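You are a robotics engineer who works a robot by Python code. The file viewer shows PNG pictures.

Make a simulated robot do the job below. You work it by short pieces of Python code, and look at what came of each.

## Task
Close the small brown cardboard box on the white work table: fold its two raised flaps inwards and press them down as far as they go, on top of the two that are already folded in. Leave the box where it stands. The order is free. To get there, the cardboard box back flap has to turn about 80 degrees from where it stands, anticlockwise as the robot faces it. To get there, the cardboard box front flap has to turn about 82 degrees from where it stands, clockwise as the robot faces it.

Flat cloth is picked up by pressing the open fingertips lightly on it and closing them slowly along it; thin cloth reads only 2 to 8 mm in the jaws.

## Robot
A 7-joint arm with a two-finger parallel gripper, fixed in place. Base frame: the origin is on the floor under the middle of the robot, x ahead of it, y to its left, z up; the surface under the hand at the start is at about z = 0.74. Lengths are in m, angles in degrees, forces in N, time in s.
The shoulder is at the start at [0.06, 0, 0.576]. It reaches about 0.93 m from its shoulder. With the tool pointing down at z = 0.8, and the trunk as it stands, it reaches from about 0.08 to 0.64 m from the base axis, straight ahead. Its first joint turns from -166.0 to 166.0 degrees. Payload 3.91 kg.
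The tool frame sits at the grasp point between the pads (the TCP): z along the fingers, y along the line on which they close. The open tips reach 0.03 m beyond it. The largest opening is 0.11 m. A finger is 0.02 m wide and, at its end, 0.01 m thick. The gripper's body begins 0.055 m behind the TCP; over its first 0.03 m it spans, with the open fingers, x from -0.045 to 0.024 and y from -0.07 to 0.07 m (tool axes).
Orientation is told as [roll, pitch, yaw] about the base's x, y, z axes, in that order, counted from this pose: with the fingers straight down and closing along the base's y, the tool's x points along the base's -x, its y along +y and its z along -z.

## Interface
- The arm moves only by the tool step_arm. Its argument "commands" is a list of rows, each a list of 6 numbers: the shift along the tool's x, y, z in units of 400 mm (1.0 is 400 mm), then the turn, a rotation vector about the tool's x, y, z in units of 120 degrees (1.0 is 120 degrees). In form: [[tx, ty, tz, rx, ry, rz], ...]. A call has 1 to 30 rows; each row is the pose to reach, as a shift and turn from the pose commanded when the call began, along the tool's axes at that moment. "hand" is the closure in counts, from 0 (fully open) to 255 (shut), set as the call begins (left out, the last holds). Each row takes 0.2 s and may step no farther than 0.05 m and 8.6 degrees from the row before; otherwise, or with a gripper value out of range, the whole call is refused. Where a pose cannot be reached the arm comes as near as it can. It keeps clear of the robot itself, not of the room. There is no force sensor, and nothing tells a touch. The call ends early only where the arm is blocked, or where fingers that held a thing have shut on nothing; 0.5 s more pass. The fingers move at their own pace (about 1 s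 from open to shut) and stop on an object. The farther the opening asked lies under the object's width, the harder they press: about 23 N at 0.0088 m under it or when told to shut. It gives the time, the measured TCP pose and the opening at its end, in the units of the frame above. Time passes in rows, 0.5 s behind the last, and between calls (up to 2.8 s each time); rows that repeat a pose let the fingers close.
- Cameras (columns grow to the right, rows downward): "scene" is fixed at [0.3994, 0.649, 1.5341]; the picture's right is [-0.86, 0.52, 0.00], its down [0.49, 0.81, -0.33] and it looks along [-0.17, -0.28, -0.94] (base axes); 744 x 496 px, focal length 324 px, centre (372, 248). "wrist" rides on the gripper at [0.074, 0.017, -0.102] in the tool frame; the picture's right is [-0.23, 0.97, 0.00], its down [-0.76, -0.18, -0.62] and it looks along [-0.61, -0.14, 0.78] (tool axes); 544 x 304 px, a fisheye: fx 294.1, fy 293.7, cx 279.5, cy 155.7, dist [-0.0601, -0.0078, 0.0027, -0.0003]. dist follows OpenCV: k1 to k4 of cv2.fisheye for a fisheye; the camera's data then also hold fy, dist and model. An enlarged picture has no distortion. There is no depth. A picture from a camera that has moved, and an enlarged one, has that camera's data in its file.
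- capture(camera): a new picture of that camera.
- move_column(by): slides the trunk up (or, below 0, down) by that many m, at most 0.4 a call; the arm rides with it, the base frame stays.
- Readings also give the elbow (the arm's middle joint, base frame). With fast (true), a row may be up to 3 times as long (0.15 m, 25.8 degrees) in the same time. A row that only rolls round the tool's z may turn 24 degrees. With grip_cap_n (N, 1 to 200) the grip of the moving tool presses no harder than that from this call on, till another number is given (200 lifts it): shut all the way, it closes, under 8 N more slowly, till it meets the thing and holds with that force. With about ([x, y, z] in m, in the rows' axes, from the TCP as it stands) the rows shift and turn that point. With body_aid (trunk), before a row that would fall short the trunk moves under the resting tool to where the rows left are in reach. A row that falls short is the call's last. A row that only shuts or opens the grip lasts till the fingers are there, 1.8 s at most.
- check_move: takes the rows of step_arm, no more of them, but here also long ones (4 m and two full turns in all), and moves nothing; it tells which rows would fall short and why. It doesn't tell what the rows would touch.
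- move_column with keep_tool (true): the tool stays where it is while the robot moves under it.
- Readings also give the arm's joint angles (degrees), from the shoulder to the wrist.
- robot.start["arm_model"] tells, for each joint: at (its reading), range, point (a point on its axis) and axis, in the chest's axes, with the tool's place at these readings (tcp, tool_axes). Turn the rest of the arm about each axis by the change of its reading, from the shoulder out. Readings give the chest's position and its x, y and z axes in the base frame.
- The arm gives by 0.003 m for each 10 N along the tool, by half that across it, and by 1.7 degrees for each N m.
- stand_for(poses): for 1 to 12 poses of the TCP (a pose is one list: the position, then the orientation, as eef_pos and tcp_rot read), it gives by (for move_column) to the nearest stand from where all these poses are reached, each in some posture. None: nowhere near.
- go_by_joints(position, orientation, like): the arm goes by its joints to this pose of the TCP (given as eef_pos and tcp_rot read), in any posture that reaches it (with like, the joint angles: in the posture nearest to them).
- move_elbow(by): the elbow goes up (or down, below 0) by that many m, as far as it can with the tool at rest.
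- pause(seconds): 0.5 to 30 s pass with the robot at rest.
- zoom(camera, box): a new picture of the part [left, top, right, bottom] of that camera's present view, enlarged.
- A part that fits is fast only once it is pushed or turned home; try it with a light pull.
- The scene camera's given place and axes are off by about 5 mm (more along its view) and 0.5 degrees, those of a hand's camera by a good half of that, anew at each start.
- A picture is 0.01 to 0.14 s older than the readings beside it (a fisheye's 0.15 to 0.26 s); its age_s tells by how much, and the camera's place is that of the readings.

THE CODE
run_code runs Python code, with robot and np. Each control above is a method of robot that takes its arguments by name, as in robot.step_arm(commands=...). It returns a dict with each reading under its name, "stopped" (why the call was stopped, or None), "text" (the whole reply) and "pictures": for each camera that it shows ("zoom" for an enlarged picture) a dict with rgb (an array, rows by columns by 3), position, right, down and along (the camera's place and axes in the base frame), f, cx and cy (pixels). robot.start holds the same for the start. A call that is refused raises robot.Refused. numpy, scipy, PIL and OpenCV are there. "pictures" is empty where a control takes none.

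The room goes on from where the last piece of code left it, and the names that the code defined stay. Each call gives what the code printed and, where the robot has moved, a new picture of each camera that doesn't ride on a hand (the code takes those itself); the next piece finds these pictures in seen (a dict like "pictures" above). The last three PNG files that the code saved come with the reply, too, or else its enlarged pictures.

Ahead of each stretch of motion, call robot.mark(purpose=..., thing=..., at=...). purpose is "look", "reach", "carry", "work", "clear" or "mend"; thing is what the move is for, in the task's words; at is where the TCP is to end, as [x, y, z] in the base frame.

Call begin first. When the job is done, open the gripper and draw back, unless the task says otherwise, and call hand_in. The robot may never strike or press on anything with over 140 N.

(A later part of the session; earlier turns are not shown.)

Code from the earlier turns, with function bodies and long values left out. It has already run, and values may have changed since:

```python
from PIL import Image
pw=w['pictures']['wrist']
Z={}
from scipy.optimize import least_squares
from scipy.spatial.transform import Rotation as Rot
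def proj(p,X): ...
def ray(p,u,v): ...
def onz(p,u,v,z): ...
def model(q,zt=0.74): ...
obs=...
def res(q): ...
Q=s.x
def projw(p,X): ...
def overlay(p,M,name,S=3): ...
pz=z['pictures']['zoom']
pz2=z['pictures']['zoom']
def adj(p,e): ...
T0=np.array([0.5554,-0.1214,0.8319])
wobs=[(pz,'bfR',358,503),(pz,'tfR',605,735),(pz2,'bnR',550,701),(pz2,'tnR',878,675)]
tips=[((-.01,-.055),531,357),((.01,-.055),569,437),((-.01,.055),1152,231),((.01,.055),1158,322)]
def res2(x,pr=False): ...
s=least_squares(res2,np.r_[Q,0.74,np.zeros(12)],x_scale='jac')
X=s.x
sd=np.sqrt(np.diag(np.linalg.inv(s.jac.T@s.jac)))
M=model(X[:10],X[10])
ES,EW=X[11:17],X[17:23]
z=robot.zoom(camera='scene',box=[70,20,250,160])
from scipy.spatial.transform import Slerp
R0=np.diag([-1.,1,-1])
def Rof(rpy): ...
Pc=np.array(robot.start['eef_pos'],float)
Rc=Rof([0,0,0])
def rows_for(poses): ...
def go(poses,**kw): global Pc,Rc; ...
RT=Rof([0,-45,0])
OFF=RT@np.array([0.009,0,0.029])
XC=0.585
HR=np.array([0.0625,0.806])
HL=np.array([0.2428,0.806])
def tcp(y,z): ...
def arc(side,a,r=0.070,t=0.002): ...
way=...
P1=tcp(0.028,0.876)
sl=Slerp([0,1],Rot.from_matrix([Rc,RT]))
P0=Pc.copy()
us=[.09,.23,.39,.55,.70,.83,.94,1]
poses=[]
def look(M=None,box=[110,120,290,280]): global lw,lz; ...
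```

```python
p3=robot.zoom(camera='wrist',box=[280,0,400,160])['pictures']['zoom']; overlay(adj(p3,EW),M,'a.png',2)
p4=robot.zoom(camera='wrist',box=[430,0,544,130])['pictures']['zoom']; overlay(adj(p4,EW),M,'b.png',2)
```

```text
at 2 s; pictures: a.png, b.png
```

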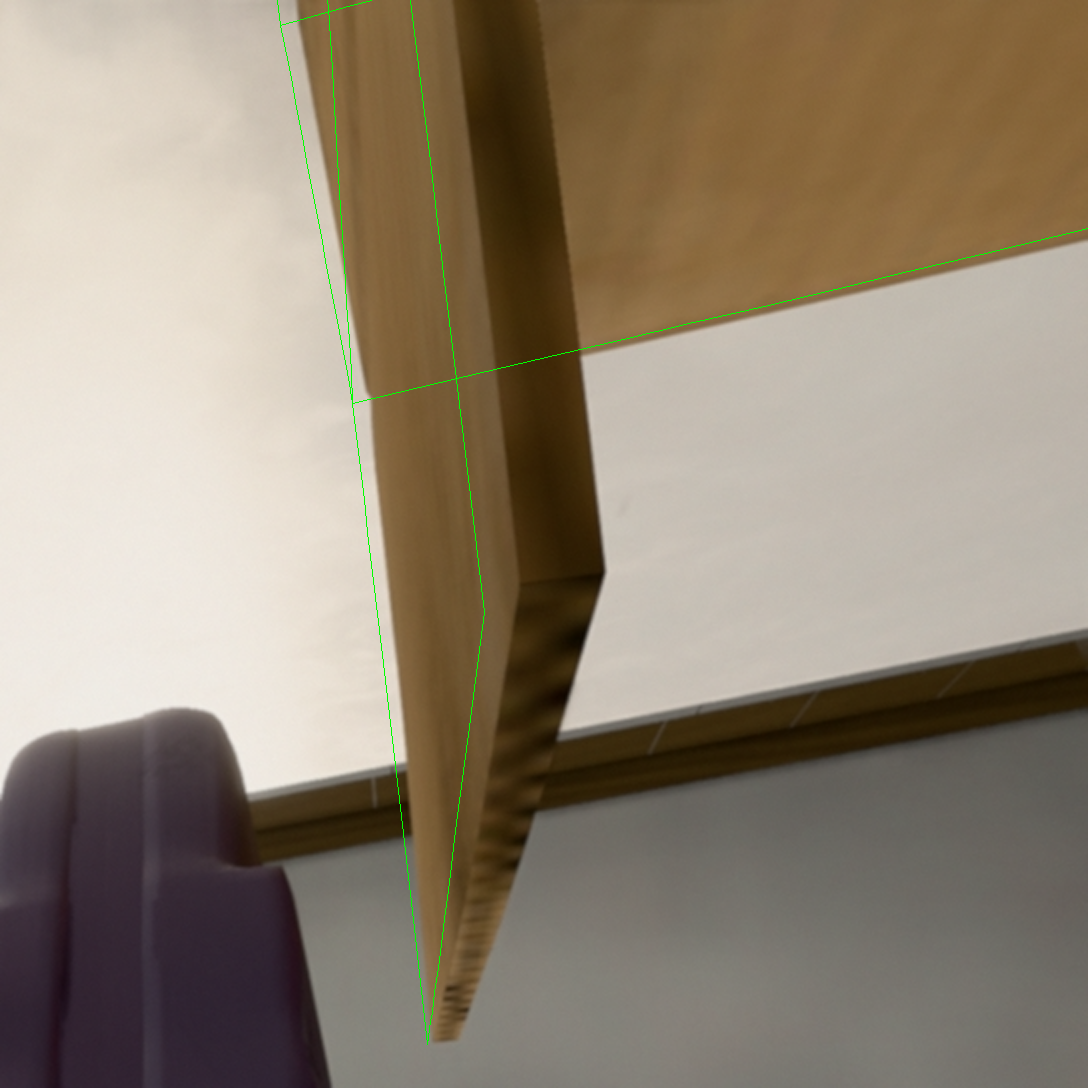

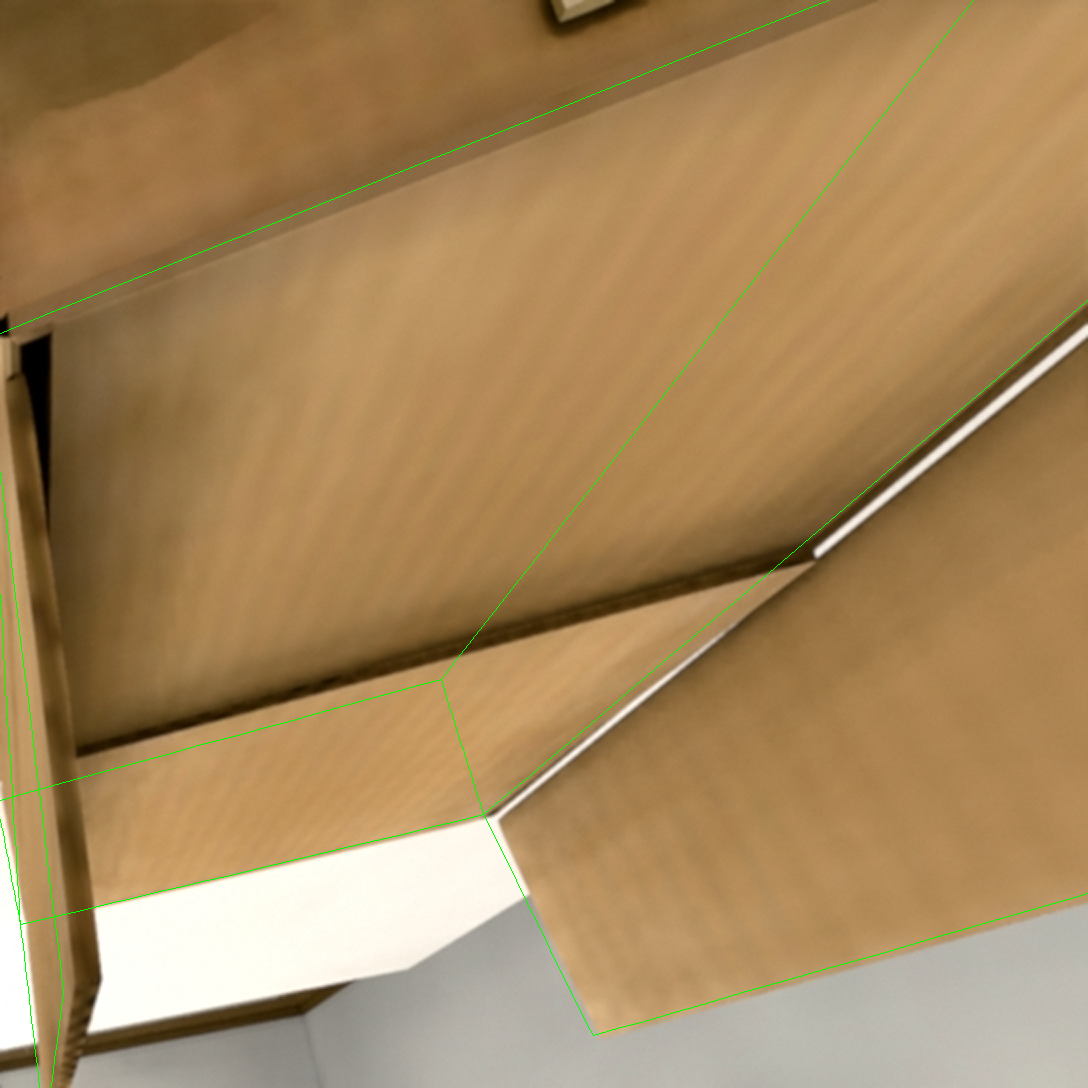

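```python
HR=np.array([0.064,0.808]); HL=np.array([0.2435,0.808])
pts=[tcp(0.040,0.877)]+[arc('R',a) for a in(92,82,72,62,52,42,32,23,15,8,3)]+[tcp(0.126,0.810),tcp(0.126,0.8075)]
robot.mark(purpose='work',thing='cardboard box back flap',at=pts[-1].tolist())
r=go([(p,RT) for p in pts])
q=X[:10].copy(); q[7]=0; look(model(q,X[10]))
```

```text
t: 5.2
eef_pos: [0.5683, 0.127, 0.8387]
tcp_rot: [0.1, -45.7, -0.3]
grip_width: 0.0003
joint angles: [-10.1, -0.1, 8.9, 91.2, -18.6, 46.5, 26.7]
elbow: [0.0959, 0.0096, 0.949]
joints allow a turn about the tool's z of: [140.0, -190.0]
trunk travel left (down, up): [-0.131, 0.059]
chest position: [-0.0012, -0.0008, 0.5753]
chest axes: [[1.0, -0.0001, -0.0002], [0.0001, 1.0, -0.0011], [0.0002, 0.0011, 1.0]]
aim [0.5709 0.126  0.8344] err [-0.0026  0.001   0.0043] stopped None
at 5 s; pictures: scene, w.png, z.png
```

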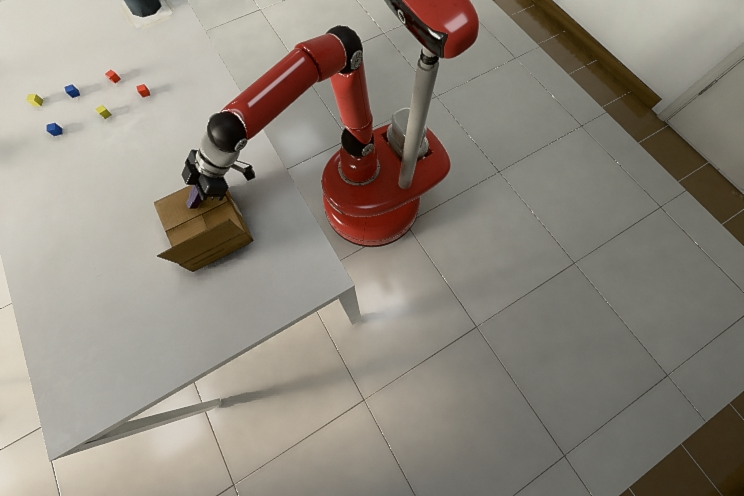

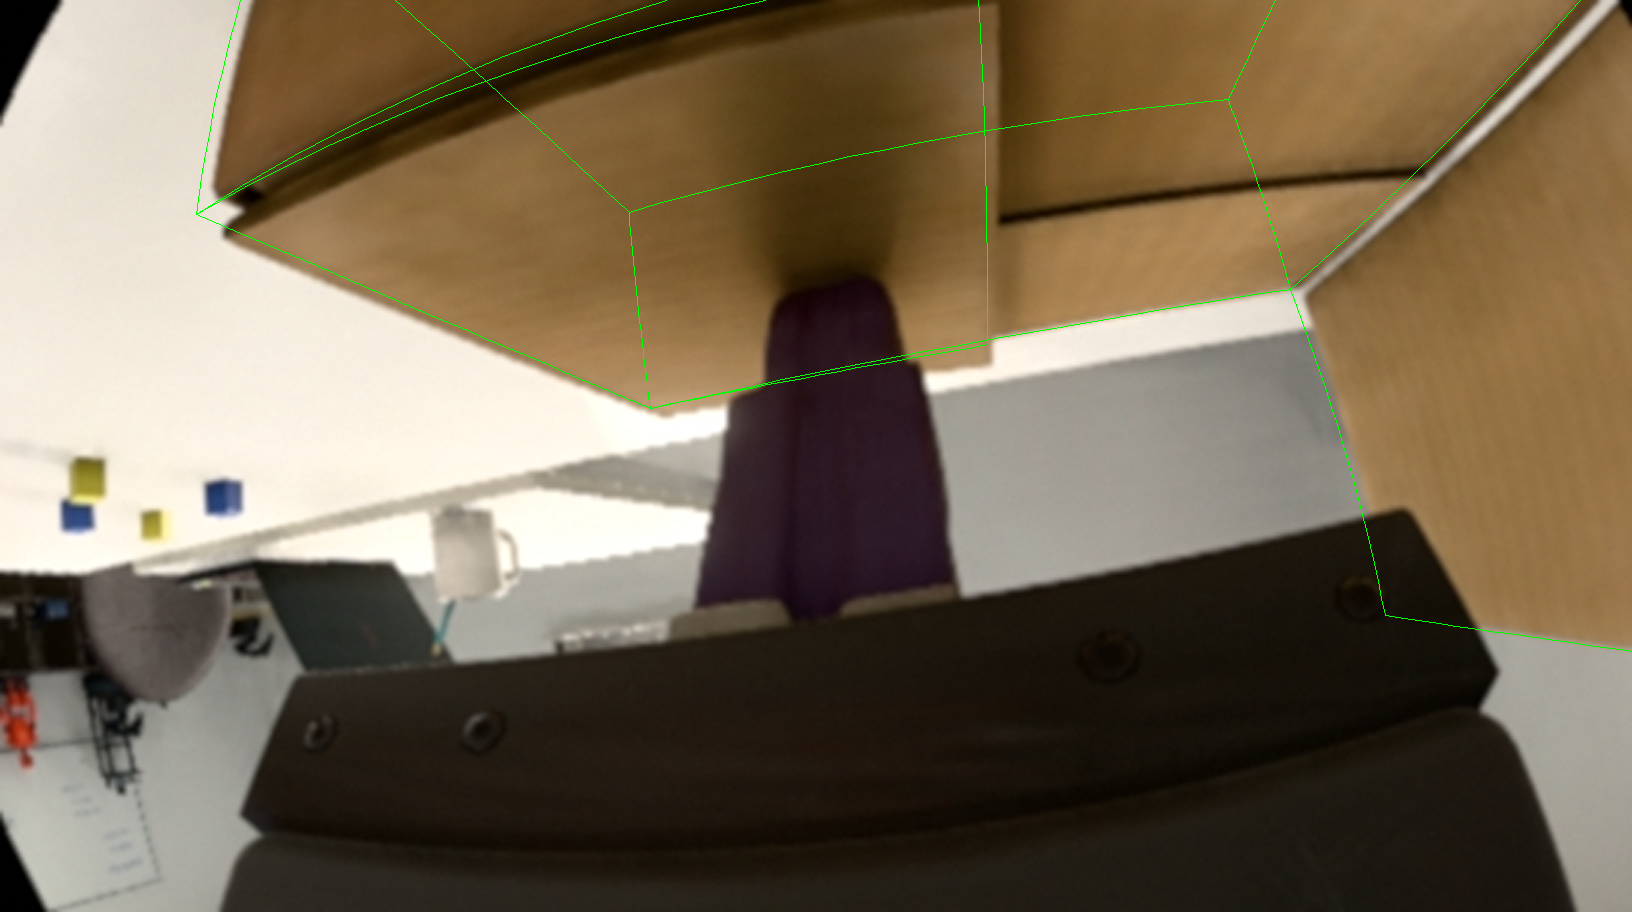

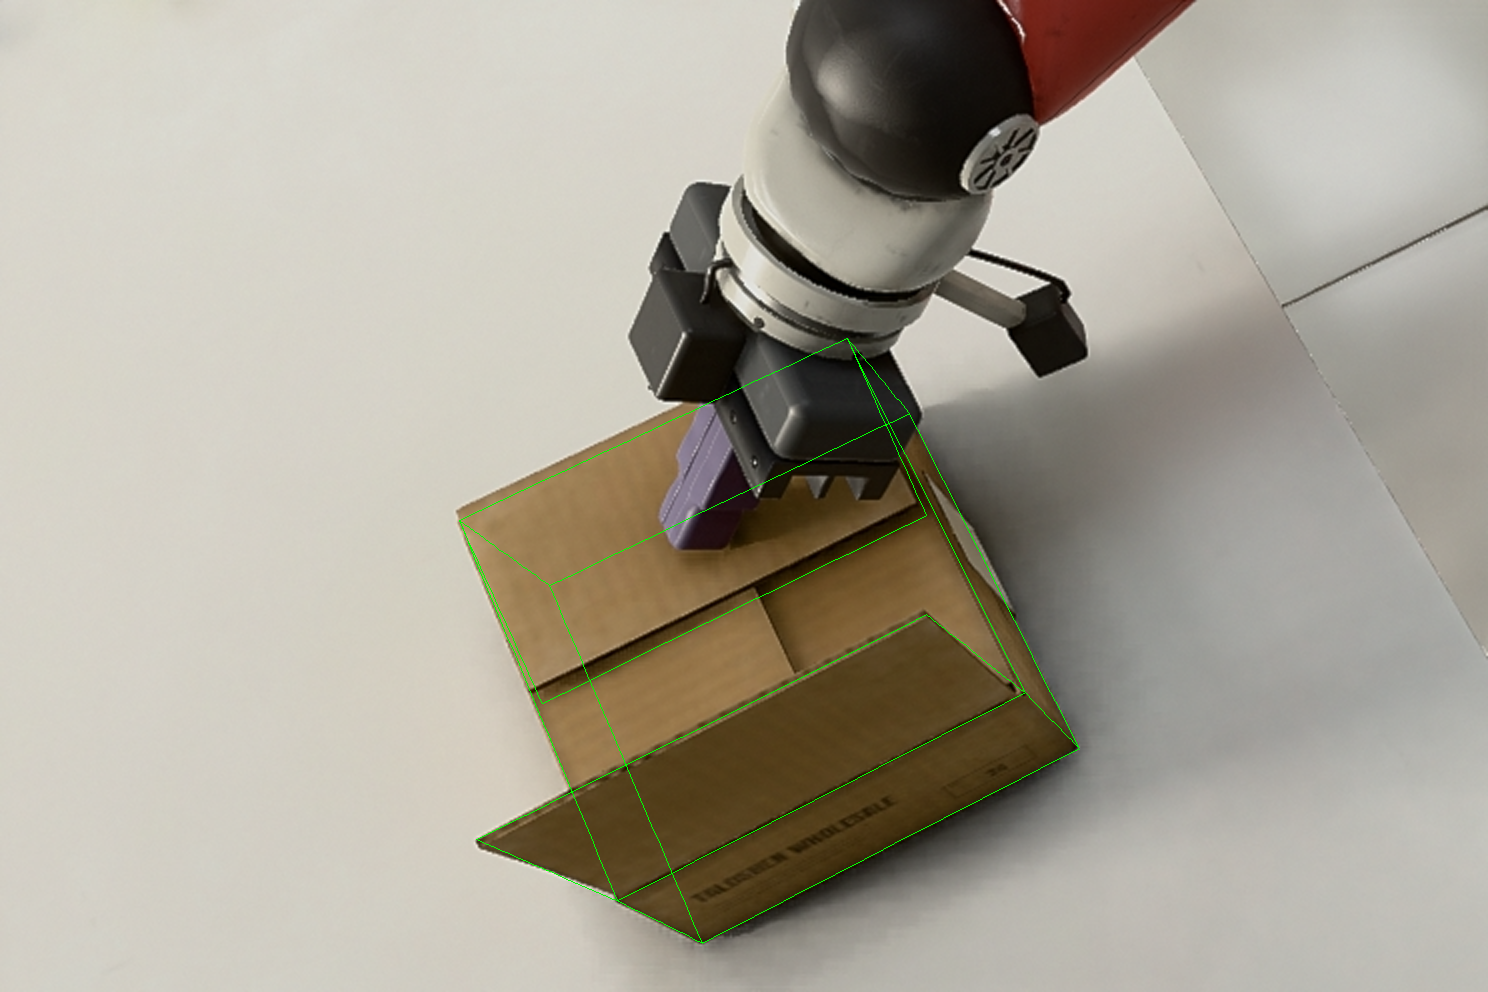

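```python
p5=robot.zoom(camera='wrist',box=[200,0,400,140])['pictures']['zoom']; overlay(adj(p5,EW),model(q,X[10]),'a.png',2)
p6=robot.zoom(camera='scene',box=[140,180,264,263])['pictures']['zoom']; Image.fromarray(p6['rgb']).resize((1488,992),Image.BICUBIC).save('b.png')
```

```text
at 7 s; pictures: a.png, b.png
```

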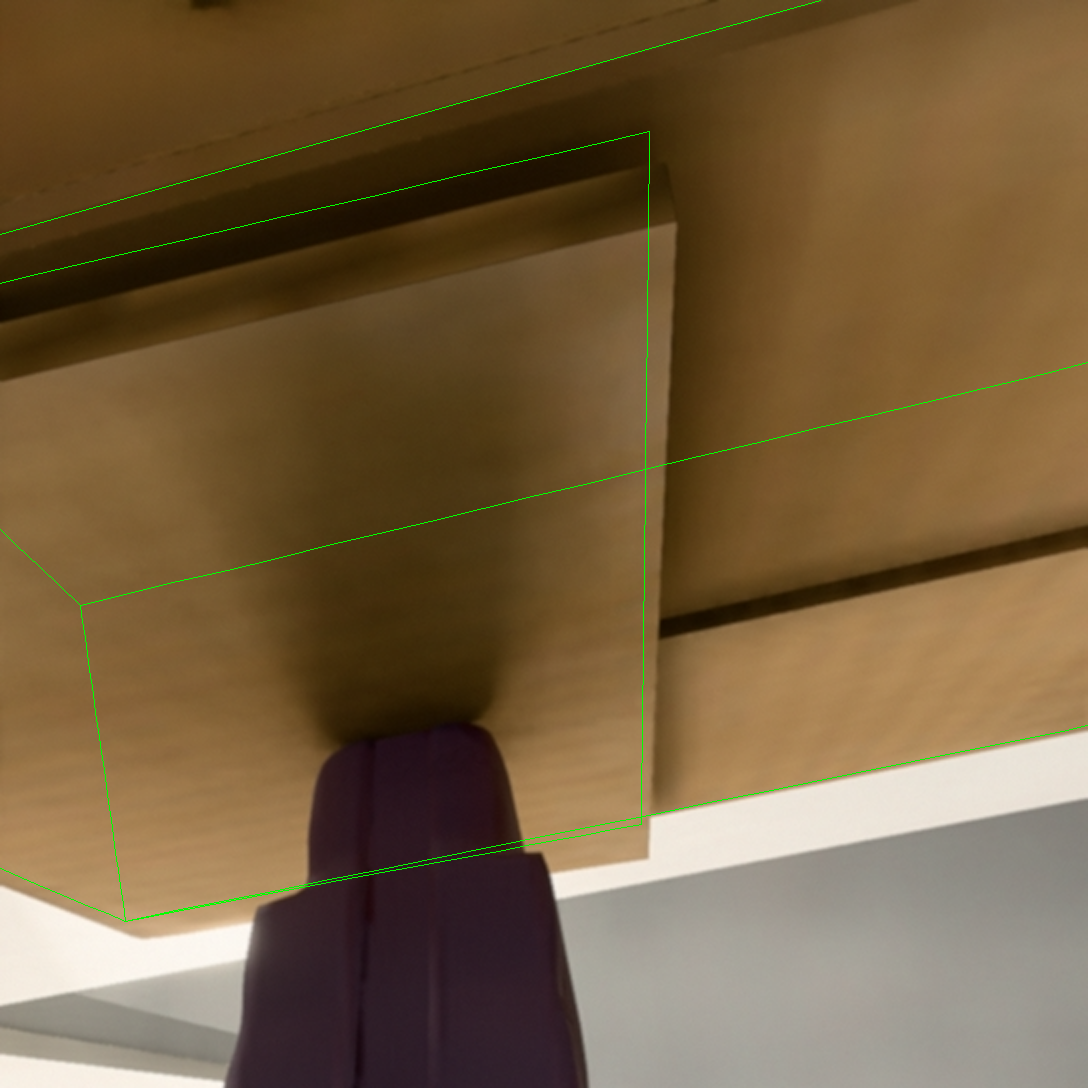

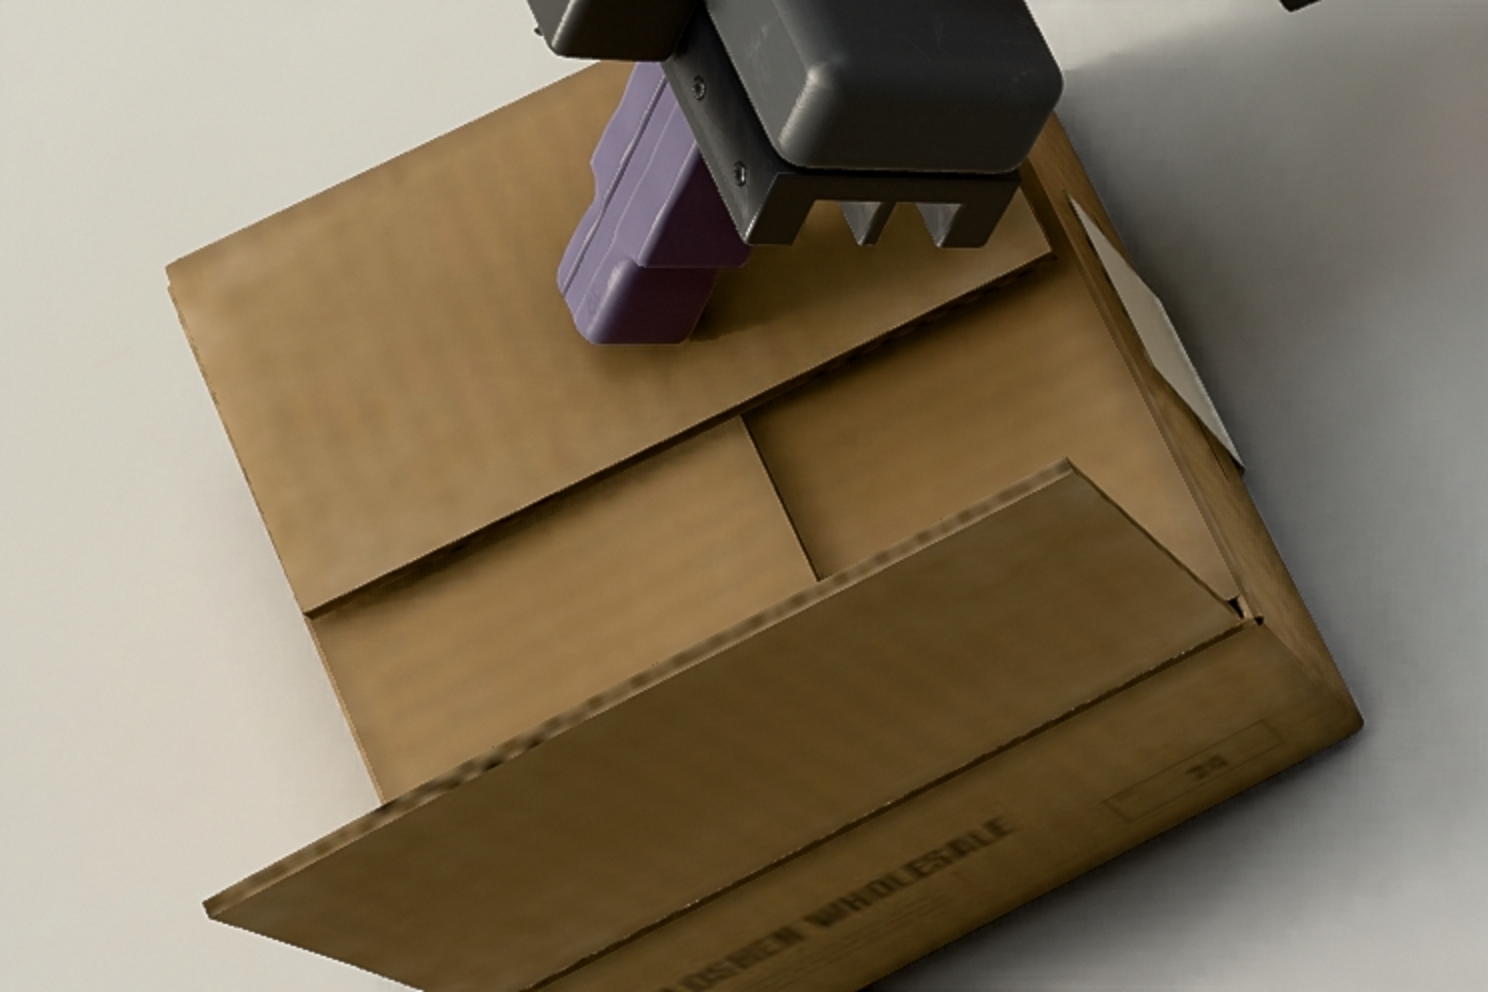

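```python
pts=[tcp(*v) for v in[(0.126,0.822),(0.132,0.848),(0.148,0.880),(0.175,0.907),(0.21,0.922),(0.247,0.925),(0.274,0.917),(0.285,0.897),(0.283,0.878)]]
robot.mark(purpose='reach',thing='cardboard box front flap',at=pts[-1].tolist())
r=go([(p,RT) for p in pts])
look(model(q,X[10]))
```

```text
t: 9.8
eef_pos: [0.5708, 0.2831, 0.905]
tcp_rot: [0.2, -44.8, -0.2]
grip_width: 0.0003
joint angles: [-27.5, 15.5, 14.4, 60.0, -33.0, 70.2, 41.9]
elbow: [0.1755, 0.07, 0.9261]
joints allow a turn about the tool's z of: [130.0, -220.0]
trunk travel left (down, up): [-0.131, 0.059]
chest position: [0.0016, 0.0004, 0.5754]
chest axes: [[1.0, 0.0, -0.0016], [0.0, 1.0, -0.0024], [0.0016, 0.0024, 1.0]]
aim [0.5709 0.283  0.9049] err [-0.0001  0.0001  0.0001] stopped None
at 10 s; pictures: scene, w.png, z.png
```

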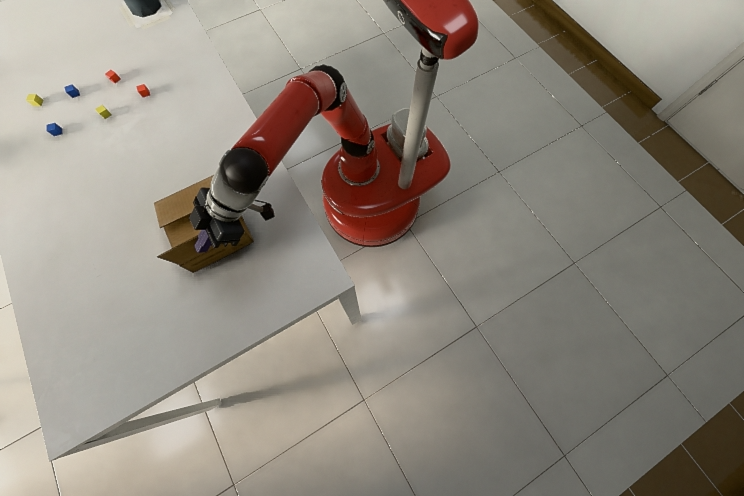

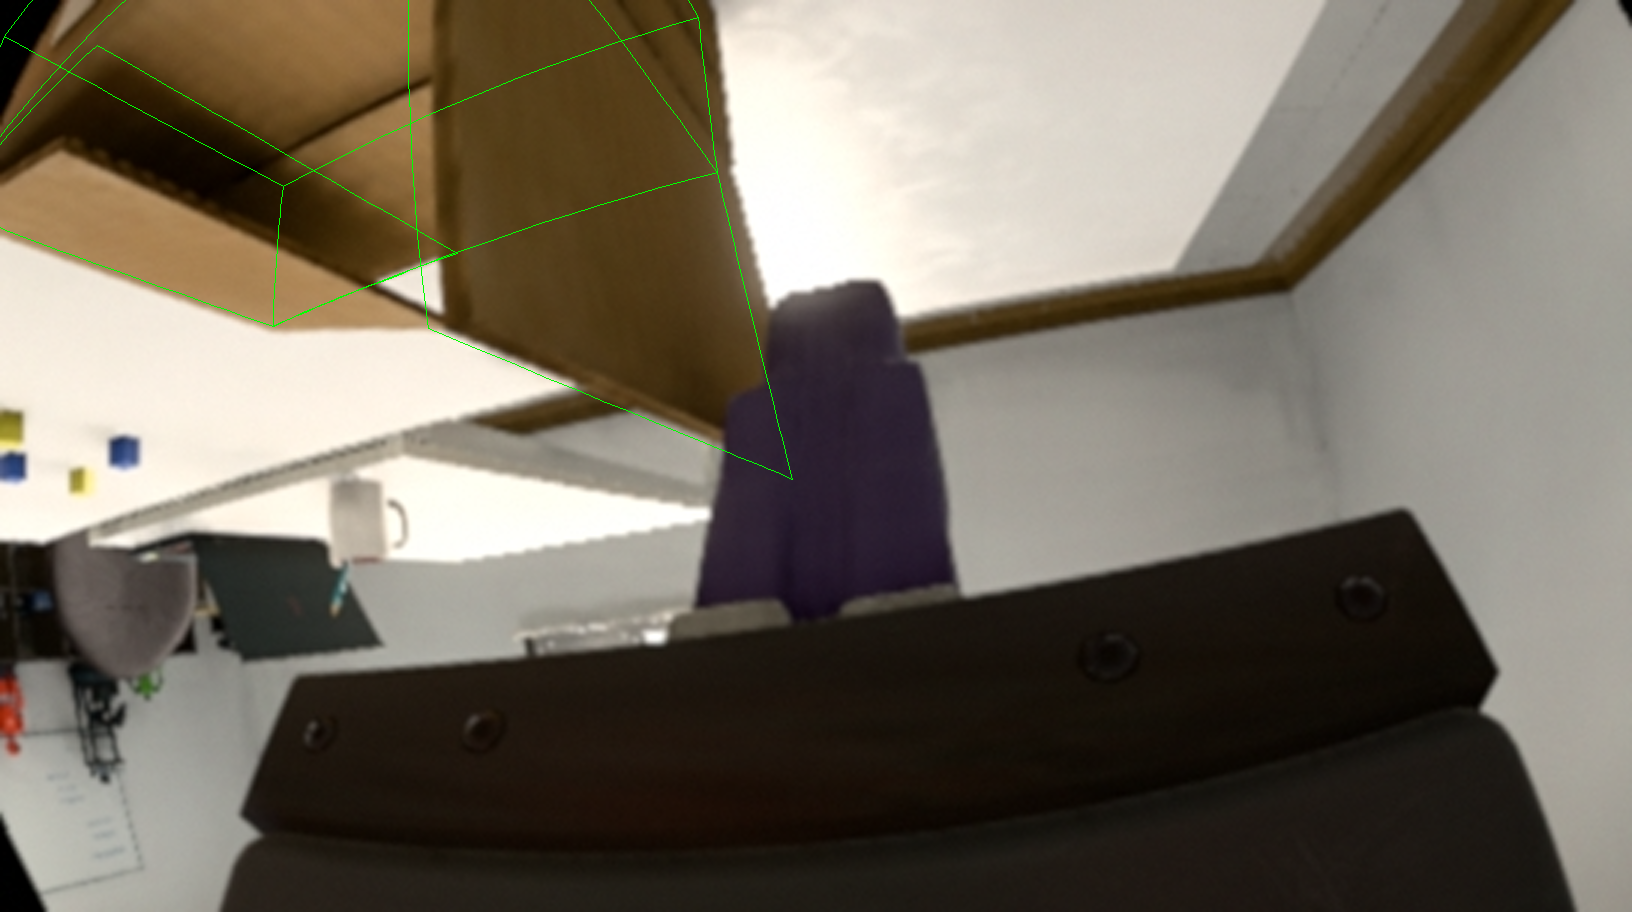

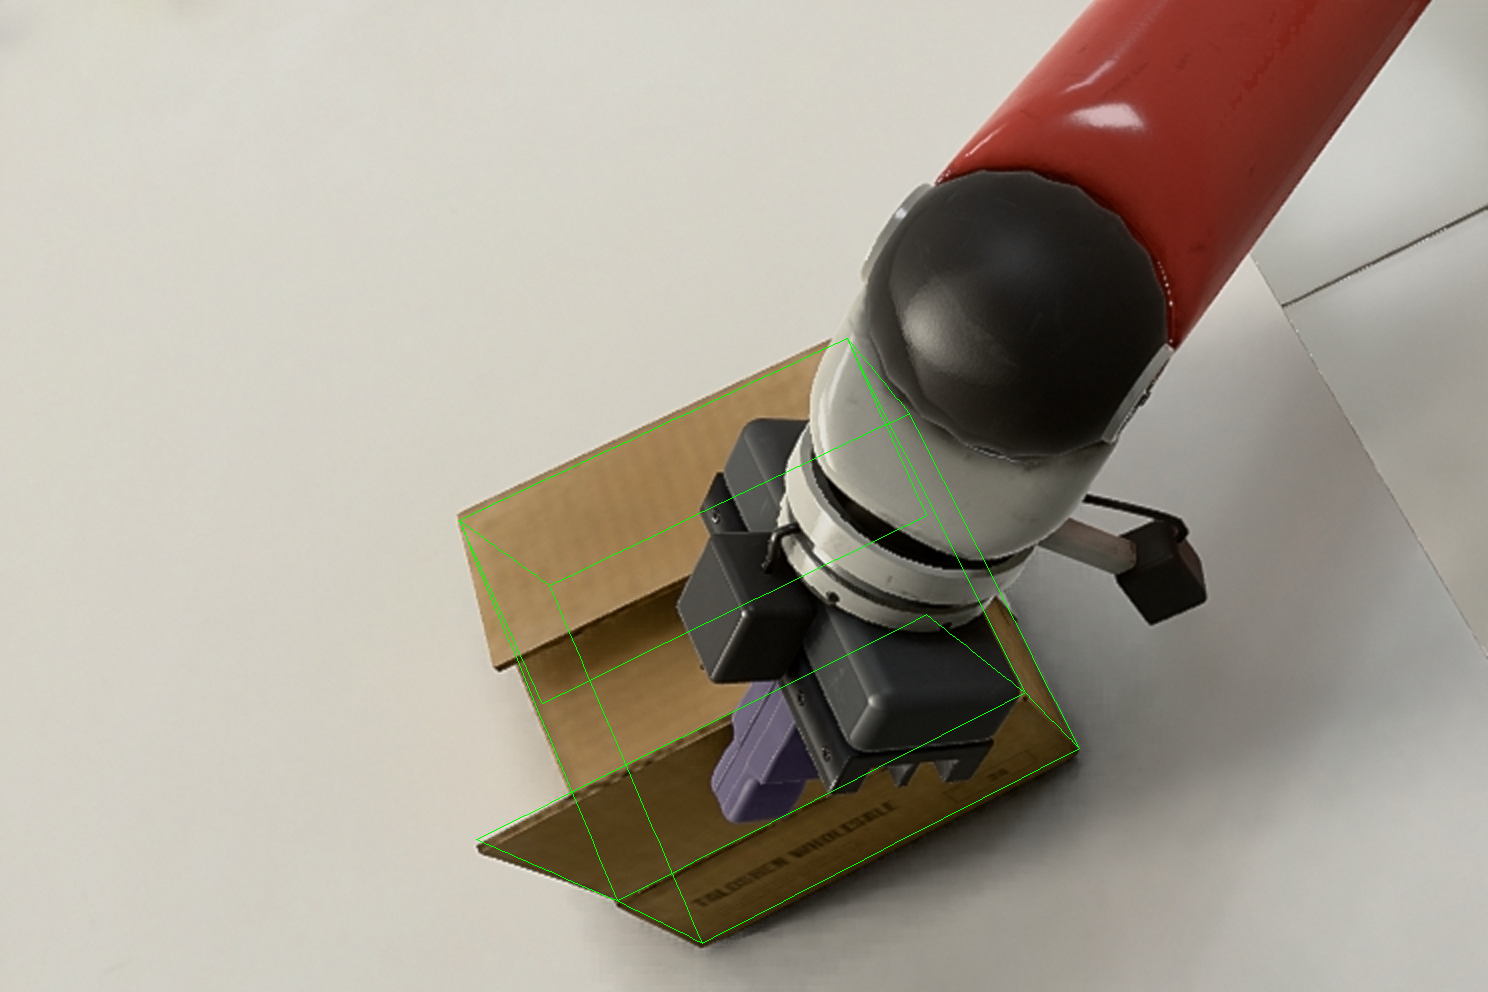

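```python
p7=robot.zoom(camera='scene',box=[140,180,264,263])['pictures']['zoom']; Image.fromarray(p7['rgb']).resize((1488,992),Image.BICUBIC).save('b.png')
p8=robot.zoom(camera='wrist',box=[0,0,160,130])['pictures']['zoom']; Image.fromarray(p8['rgb']).resize((1088,1088),Image.BICUBIC).save('a.png')
def onx(p,u,v,x):
    d=ray(p,u,v); return p['position']+d*(x-p['position'][0])/d[0]
def ang(p,h,e,x=0.6708,S=2):
    a=onx(p,h[0]/S,h[1]/S,x); b=onx(p,e[0]/S,e[1]/S,x); d=b-a
    print(a.round(4),b.round(4),'len',np.linalg.norm(d).round(4),'ang',np.degrees(np.arctan2(d[2],d[1])).round(1))
for x in(0.669,0.6708,0.672):
    ang(adj(Z['a'],ES),(436,753),(116,501),x)
    ang(adj(p6,ES),(166,269),(303,612),x)
    ang(adj(lz,ES),(458,515),(493,667),x)
```

```text
[0.669  0.0667 0.8135] [0.669  0.0602 0.9031] len 0.0898 ang 94.2
[0.669  0.0663 0.8156] [0.669  0.155  0.8179] len 0.0888 ang 1.5
[0.669  0.0681 0.8157] [0.669  0.1547 0.8391] len 0.0896 ang 15.2
[0.6708 0.0628 0.8088] [0.6708 0.0562 0.8989] len 0.0904 ang 94.2
[0.6708 0.0624 0.8109] [0.6708 0.1518 0.8132] len 0.0894 ang 1.5
[0.6708 0.0643 0.811 ] [0.6708 0.1514 0.8345] len 0.0902 ang 15.2
[0.672  0.0602 0.8056] [0.672  0.0536 0.8961] len 0.0908 ang 94.2
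[0.672  0.0598 0.8077] [0.672  0.1496 0.81  ] len 0.0897 ang 1.5
[0.672  0.0617 0.8078] [0.672  0.1492 0.8315] len 0.0906 ang 15.2
at 10 s; pictures: b.png, a.png
```

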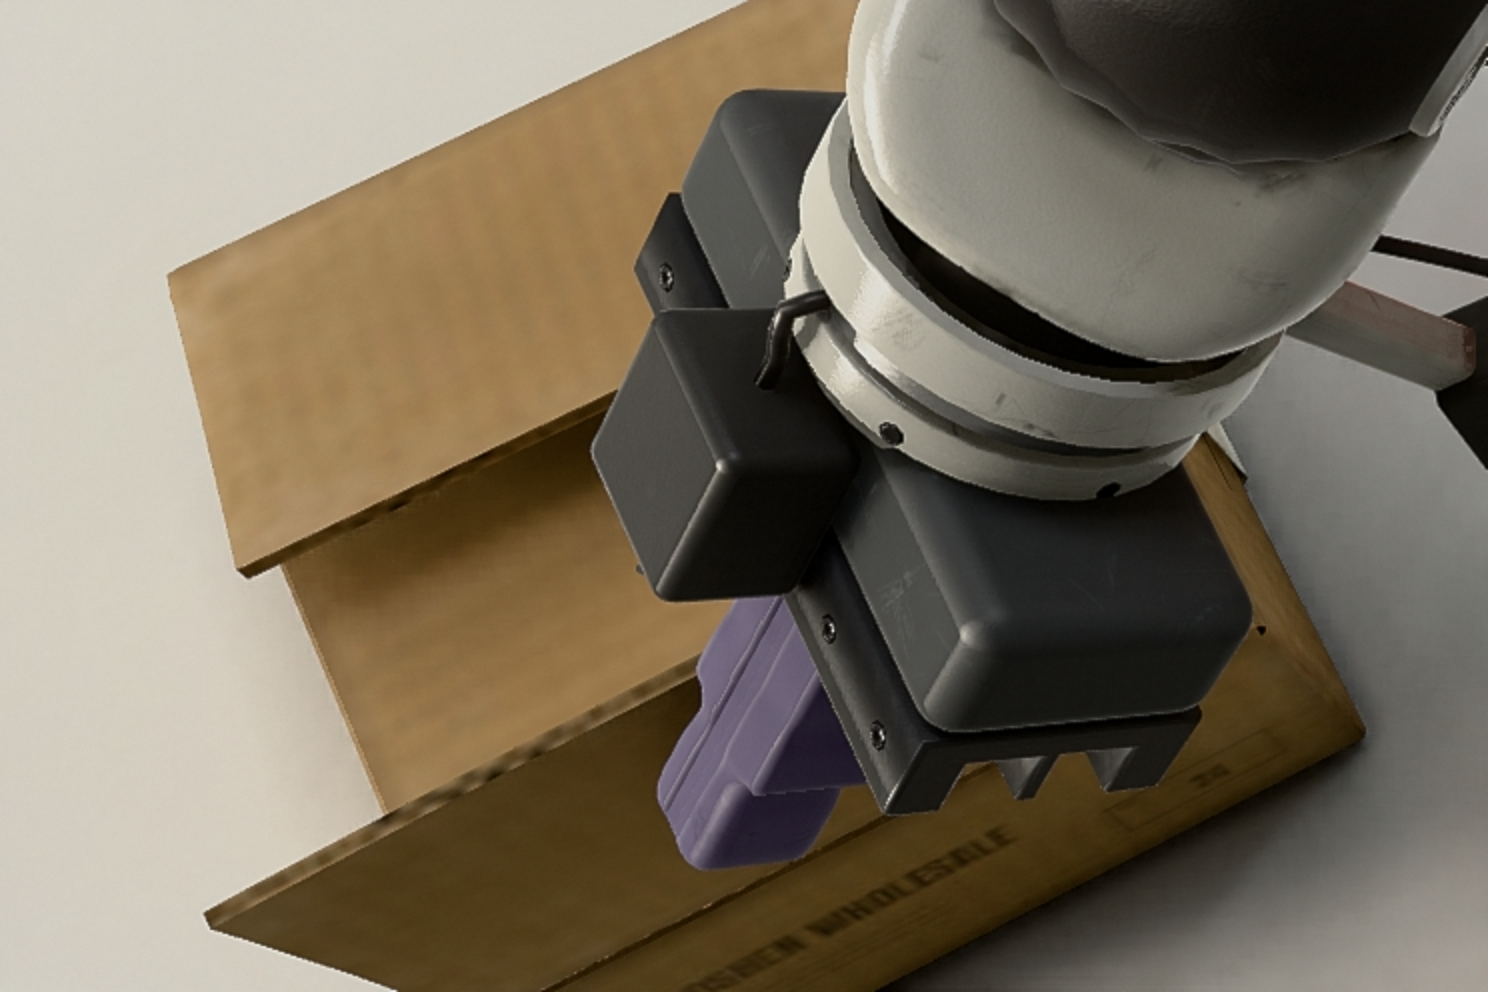

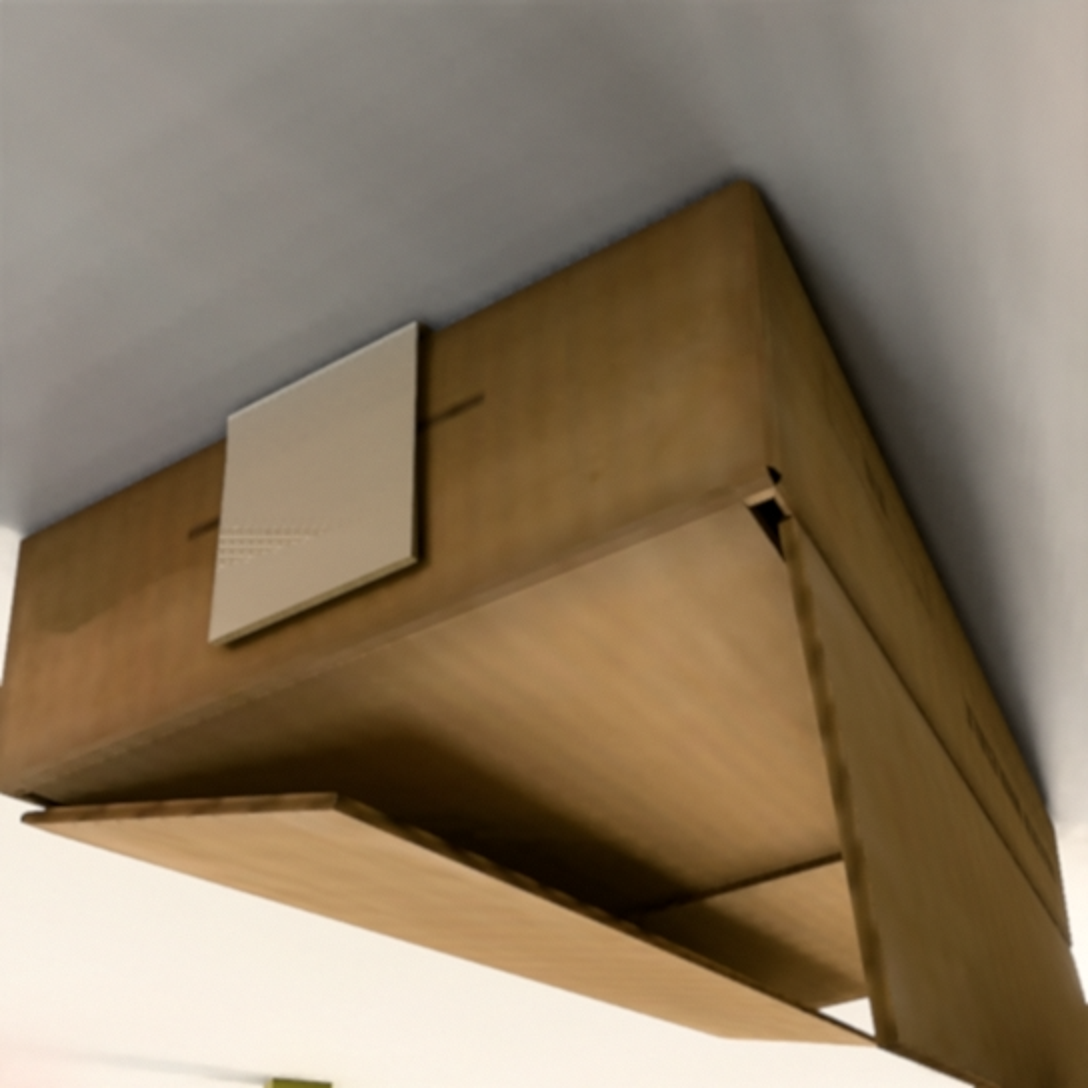

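```python
HL=np.array([0.246,0.808])
pts=[tcp(0.271,0.877)]+[arc('L',a) for a in(94,84,74,64,54,44,34,25,16,9,4)]+[tcp(0.184,0.810),tcp(0.184,0.8065)]
robot.mark(purpose='work',thing='cardboard box front flap',at=pts[-1].tolist())
r=go([(p,RT) for p in pts])
q[8]=0; look(model(q,X[10]),box=[140,180,264,263])
```

```text
t: 13.0
eef_pos: [0.5676, 0.182, 0.8378]
tcp_rot: [0.3, -45.6, -0.1]
grip_width: 0.0003
joint angles: [-16.8, 3.0, 10.4, 87.6, -25.5, 49.9, 36.7]
elbow: [0.1139, 0.0244, 0.9479]
joints allow a turn about the tool's z of: [130.0, -210.0]
trunk travel left (down, up): [-0.131, 0.059]
chest position: [0.0002, 0.0004, 0.5744]
chest axes: [[1.0, 0.0, -0.0003], [0.0, 1.0, -0.0016], [0.0003, 0.0016, 1.0]]
aim [0.5709 0.184  0.8334] err [-0.0033 -0.002   0.0044] stopped None
at 13 s; pictures: scene, w.png, z.png
```

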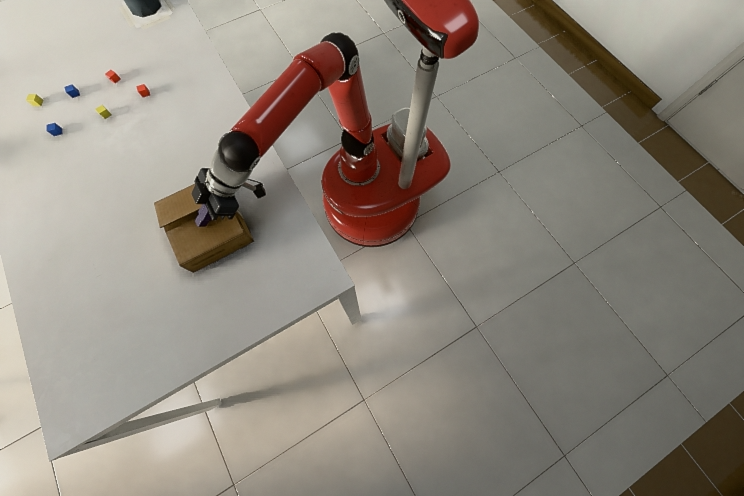

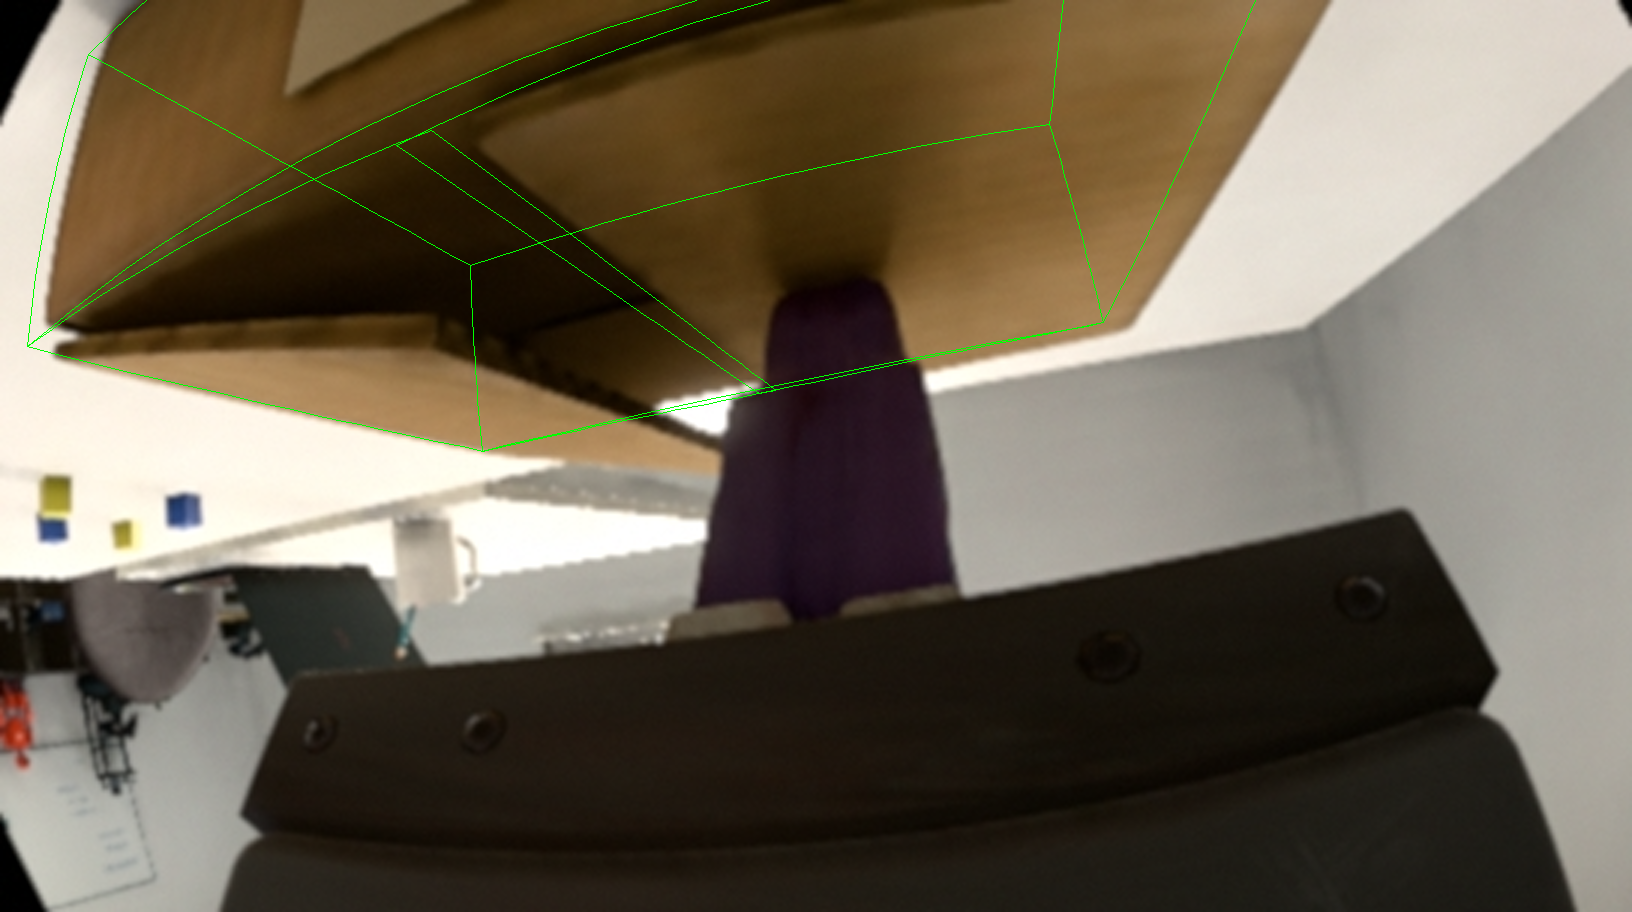

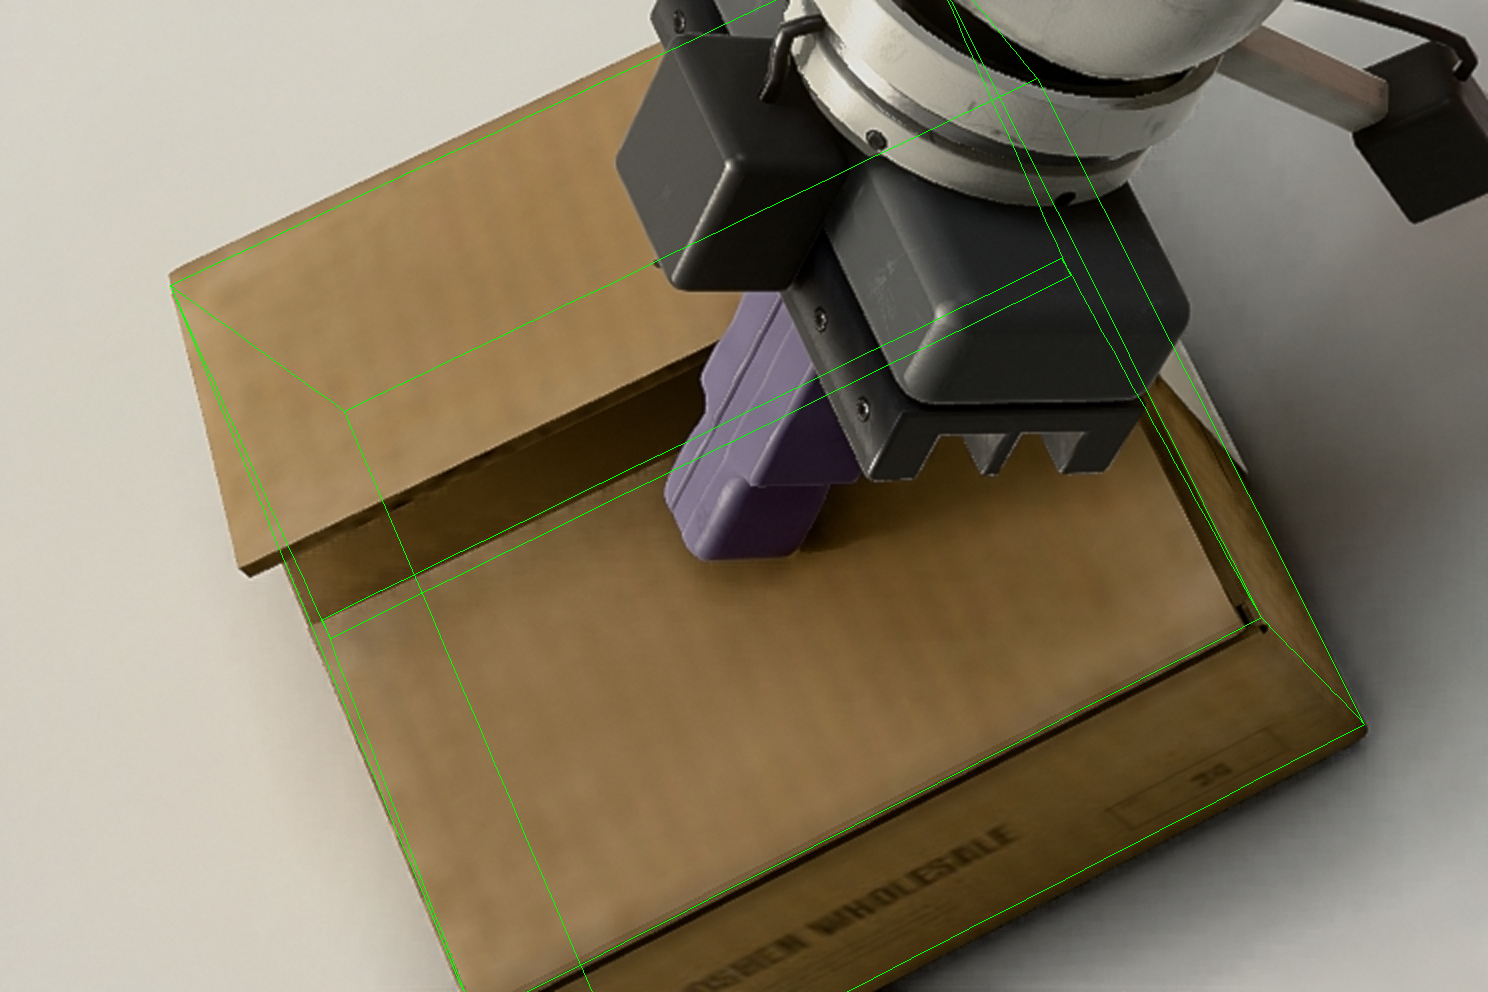

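```python
p9=lz
pts=[Pc+np.array(d) for d in[(0,0,0.010),(-0.001,0,0.024),(-0.005,-0.002,0.042),(-0.014,-0.006,0.060)]]
robot.mark(purpose='clear',thing='cardboard box front flap',at=pts[-1].tolist())
r=go([(p,RT) for p in pts])
look(None,box=[140,190,264,273])
```

```text
t: 14.3
eef_pos: [0.5558, 0.1776, 0.8939]
tcp_rot: [0.2, -45.0, -0.3]
grip_width: 0.0003
joint angles: [-16.6, 2.6, 10.7, 78.4, -22.4, 59.2, 31.8]
elbow: [0.1102, 0.0198, 0.9445]
joints allow a turn about the tool's z of: [140.0, -200.0]
trunk travel left (down, up): [-0.131, 0.059]
chest position: [0.0007, 0.0005, 0.5743]
chest axes: [[1.0, 0.0, -0.0012], [0.0, 1.0, -0.0018], [0.0012, 0.0018, 1.0]]
aim [0.5569 0.178  0.8934] err [-0.0011 -0.0004  0.0005] stopped None
at 14 s; pictures: scene, w.png, z.png
```

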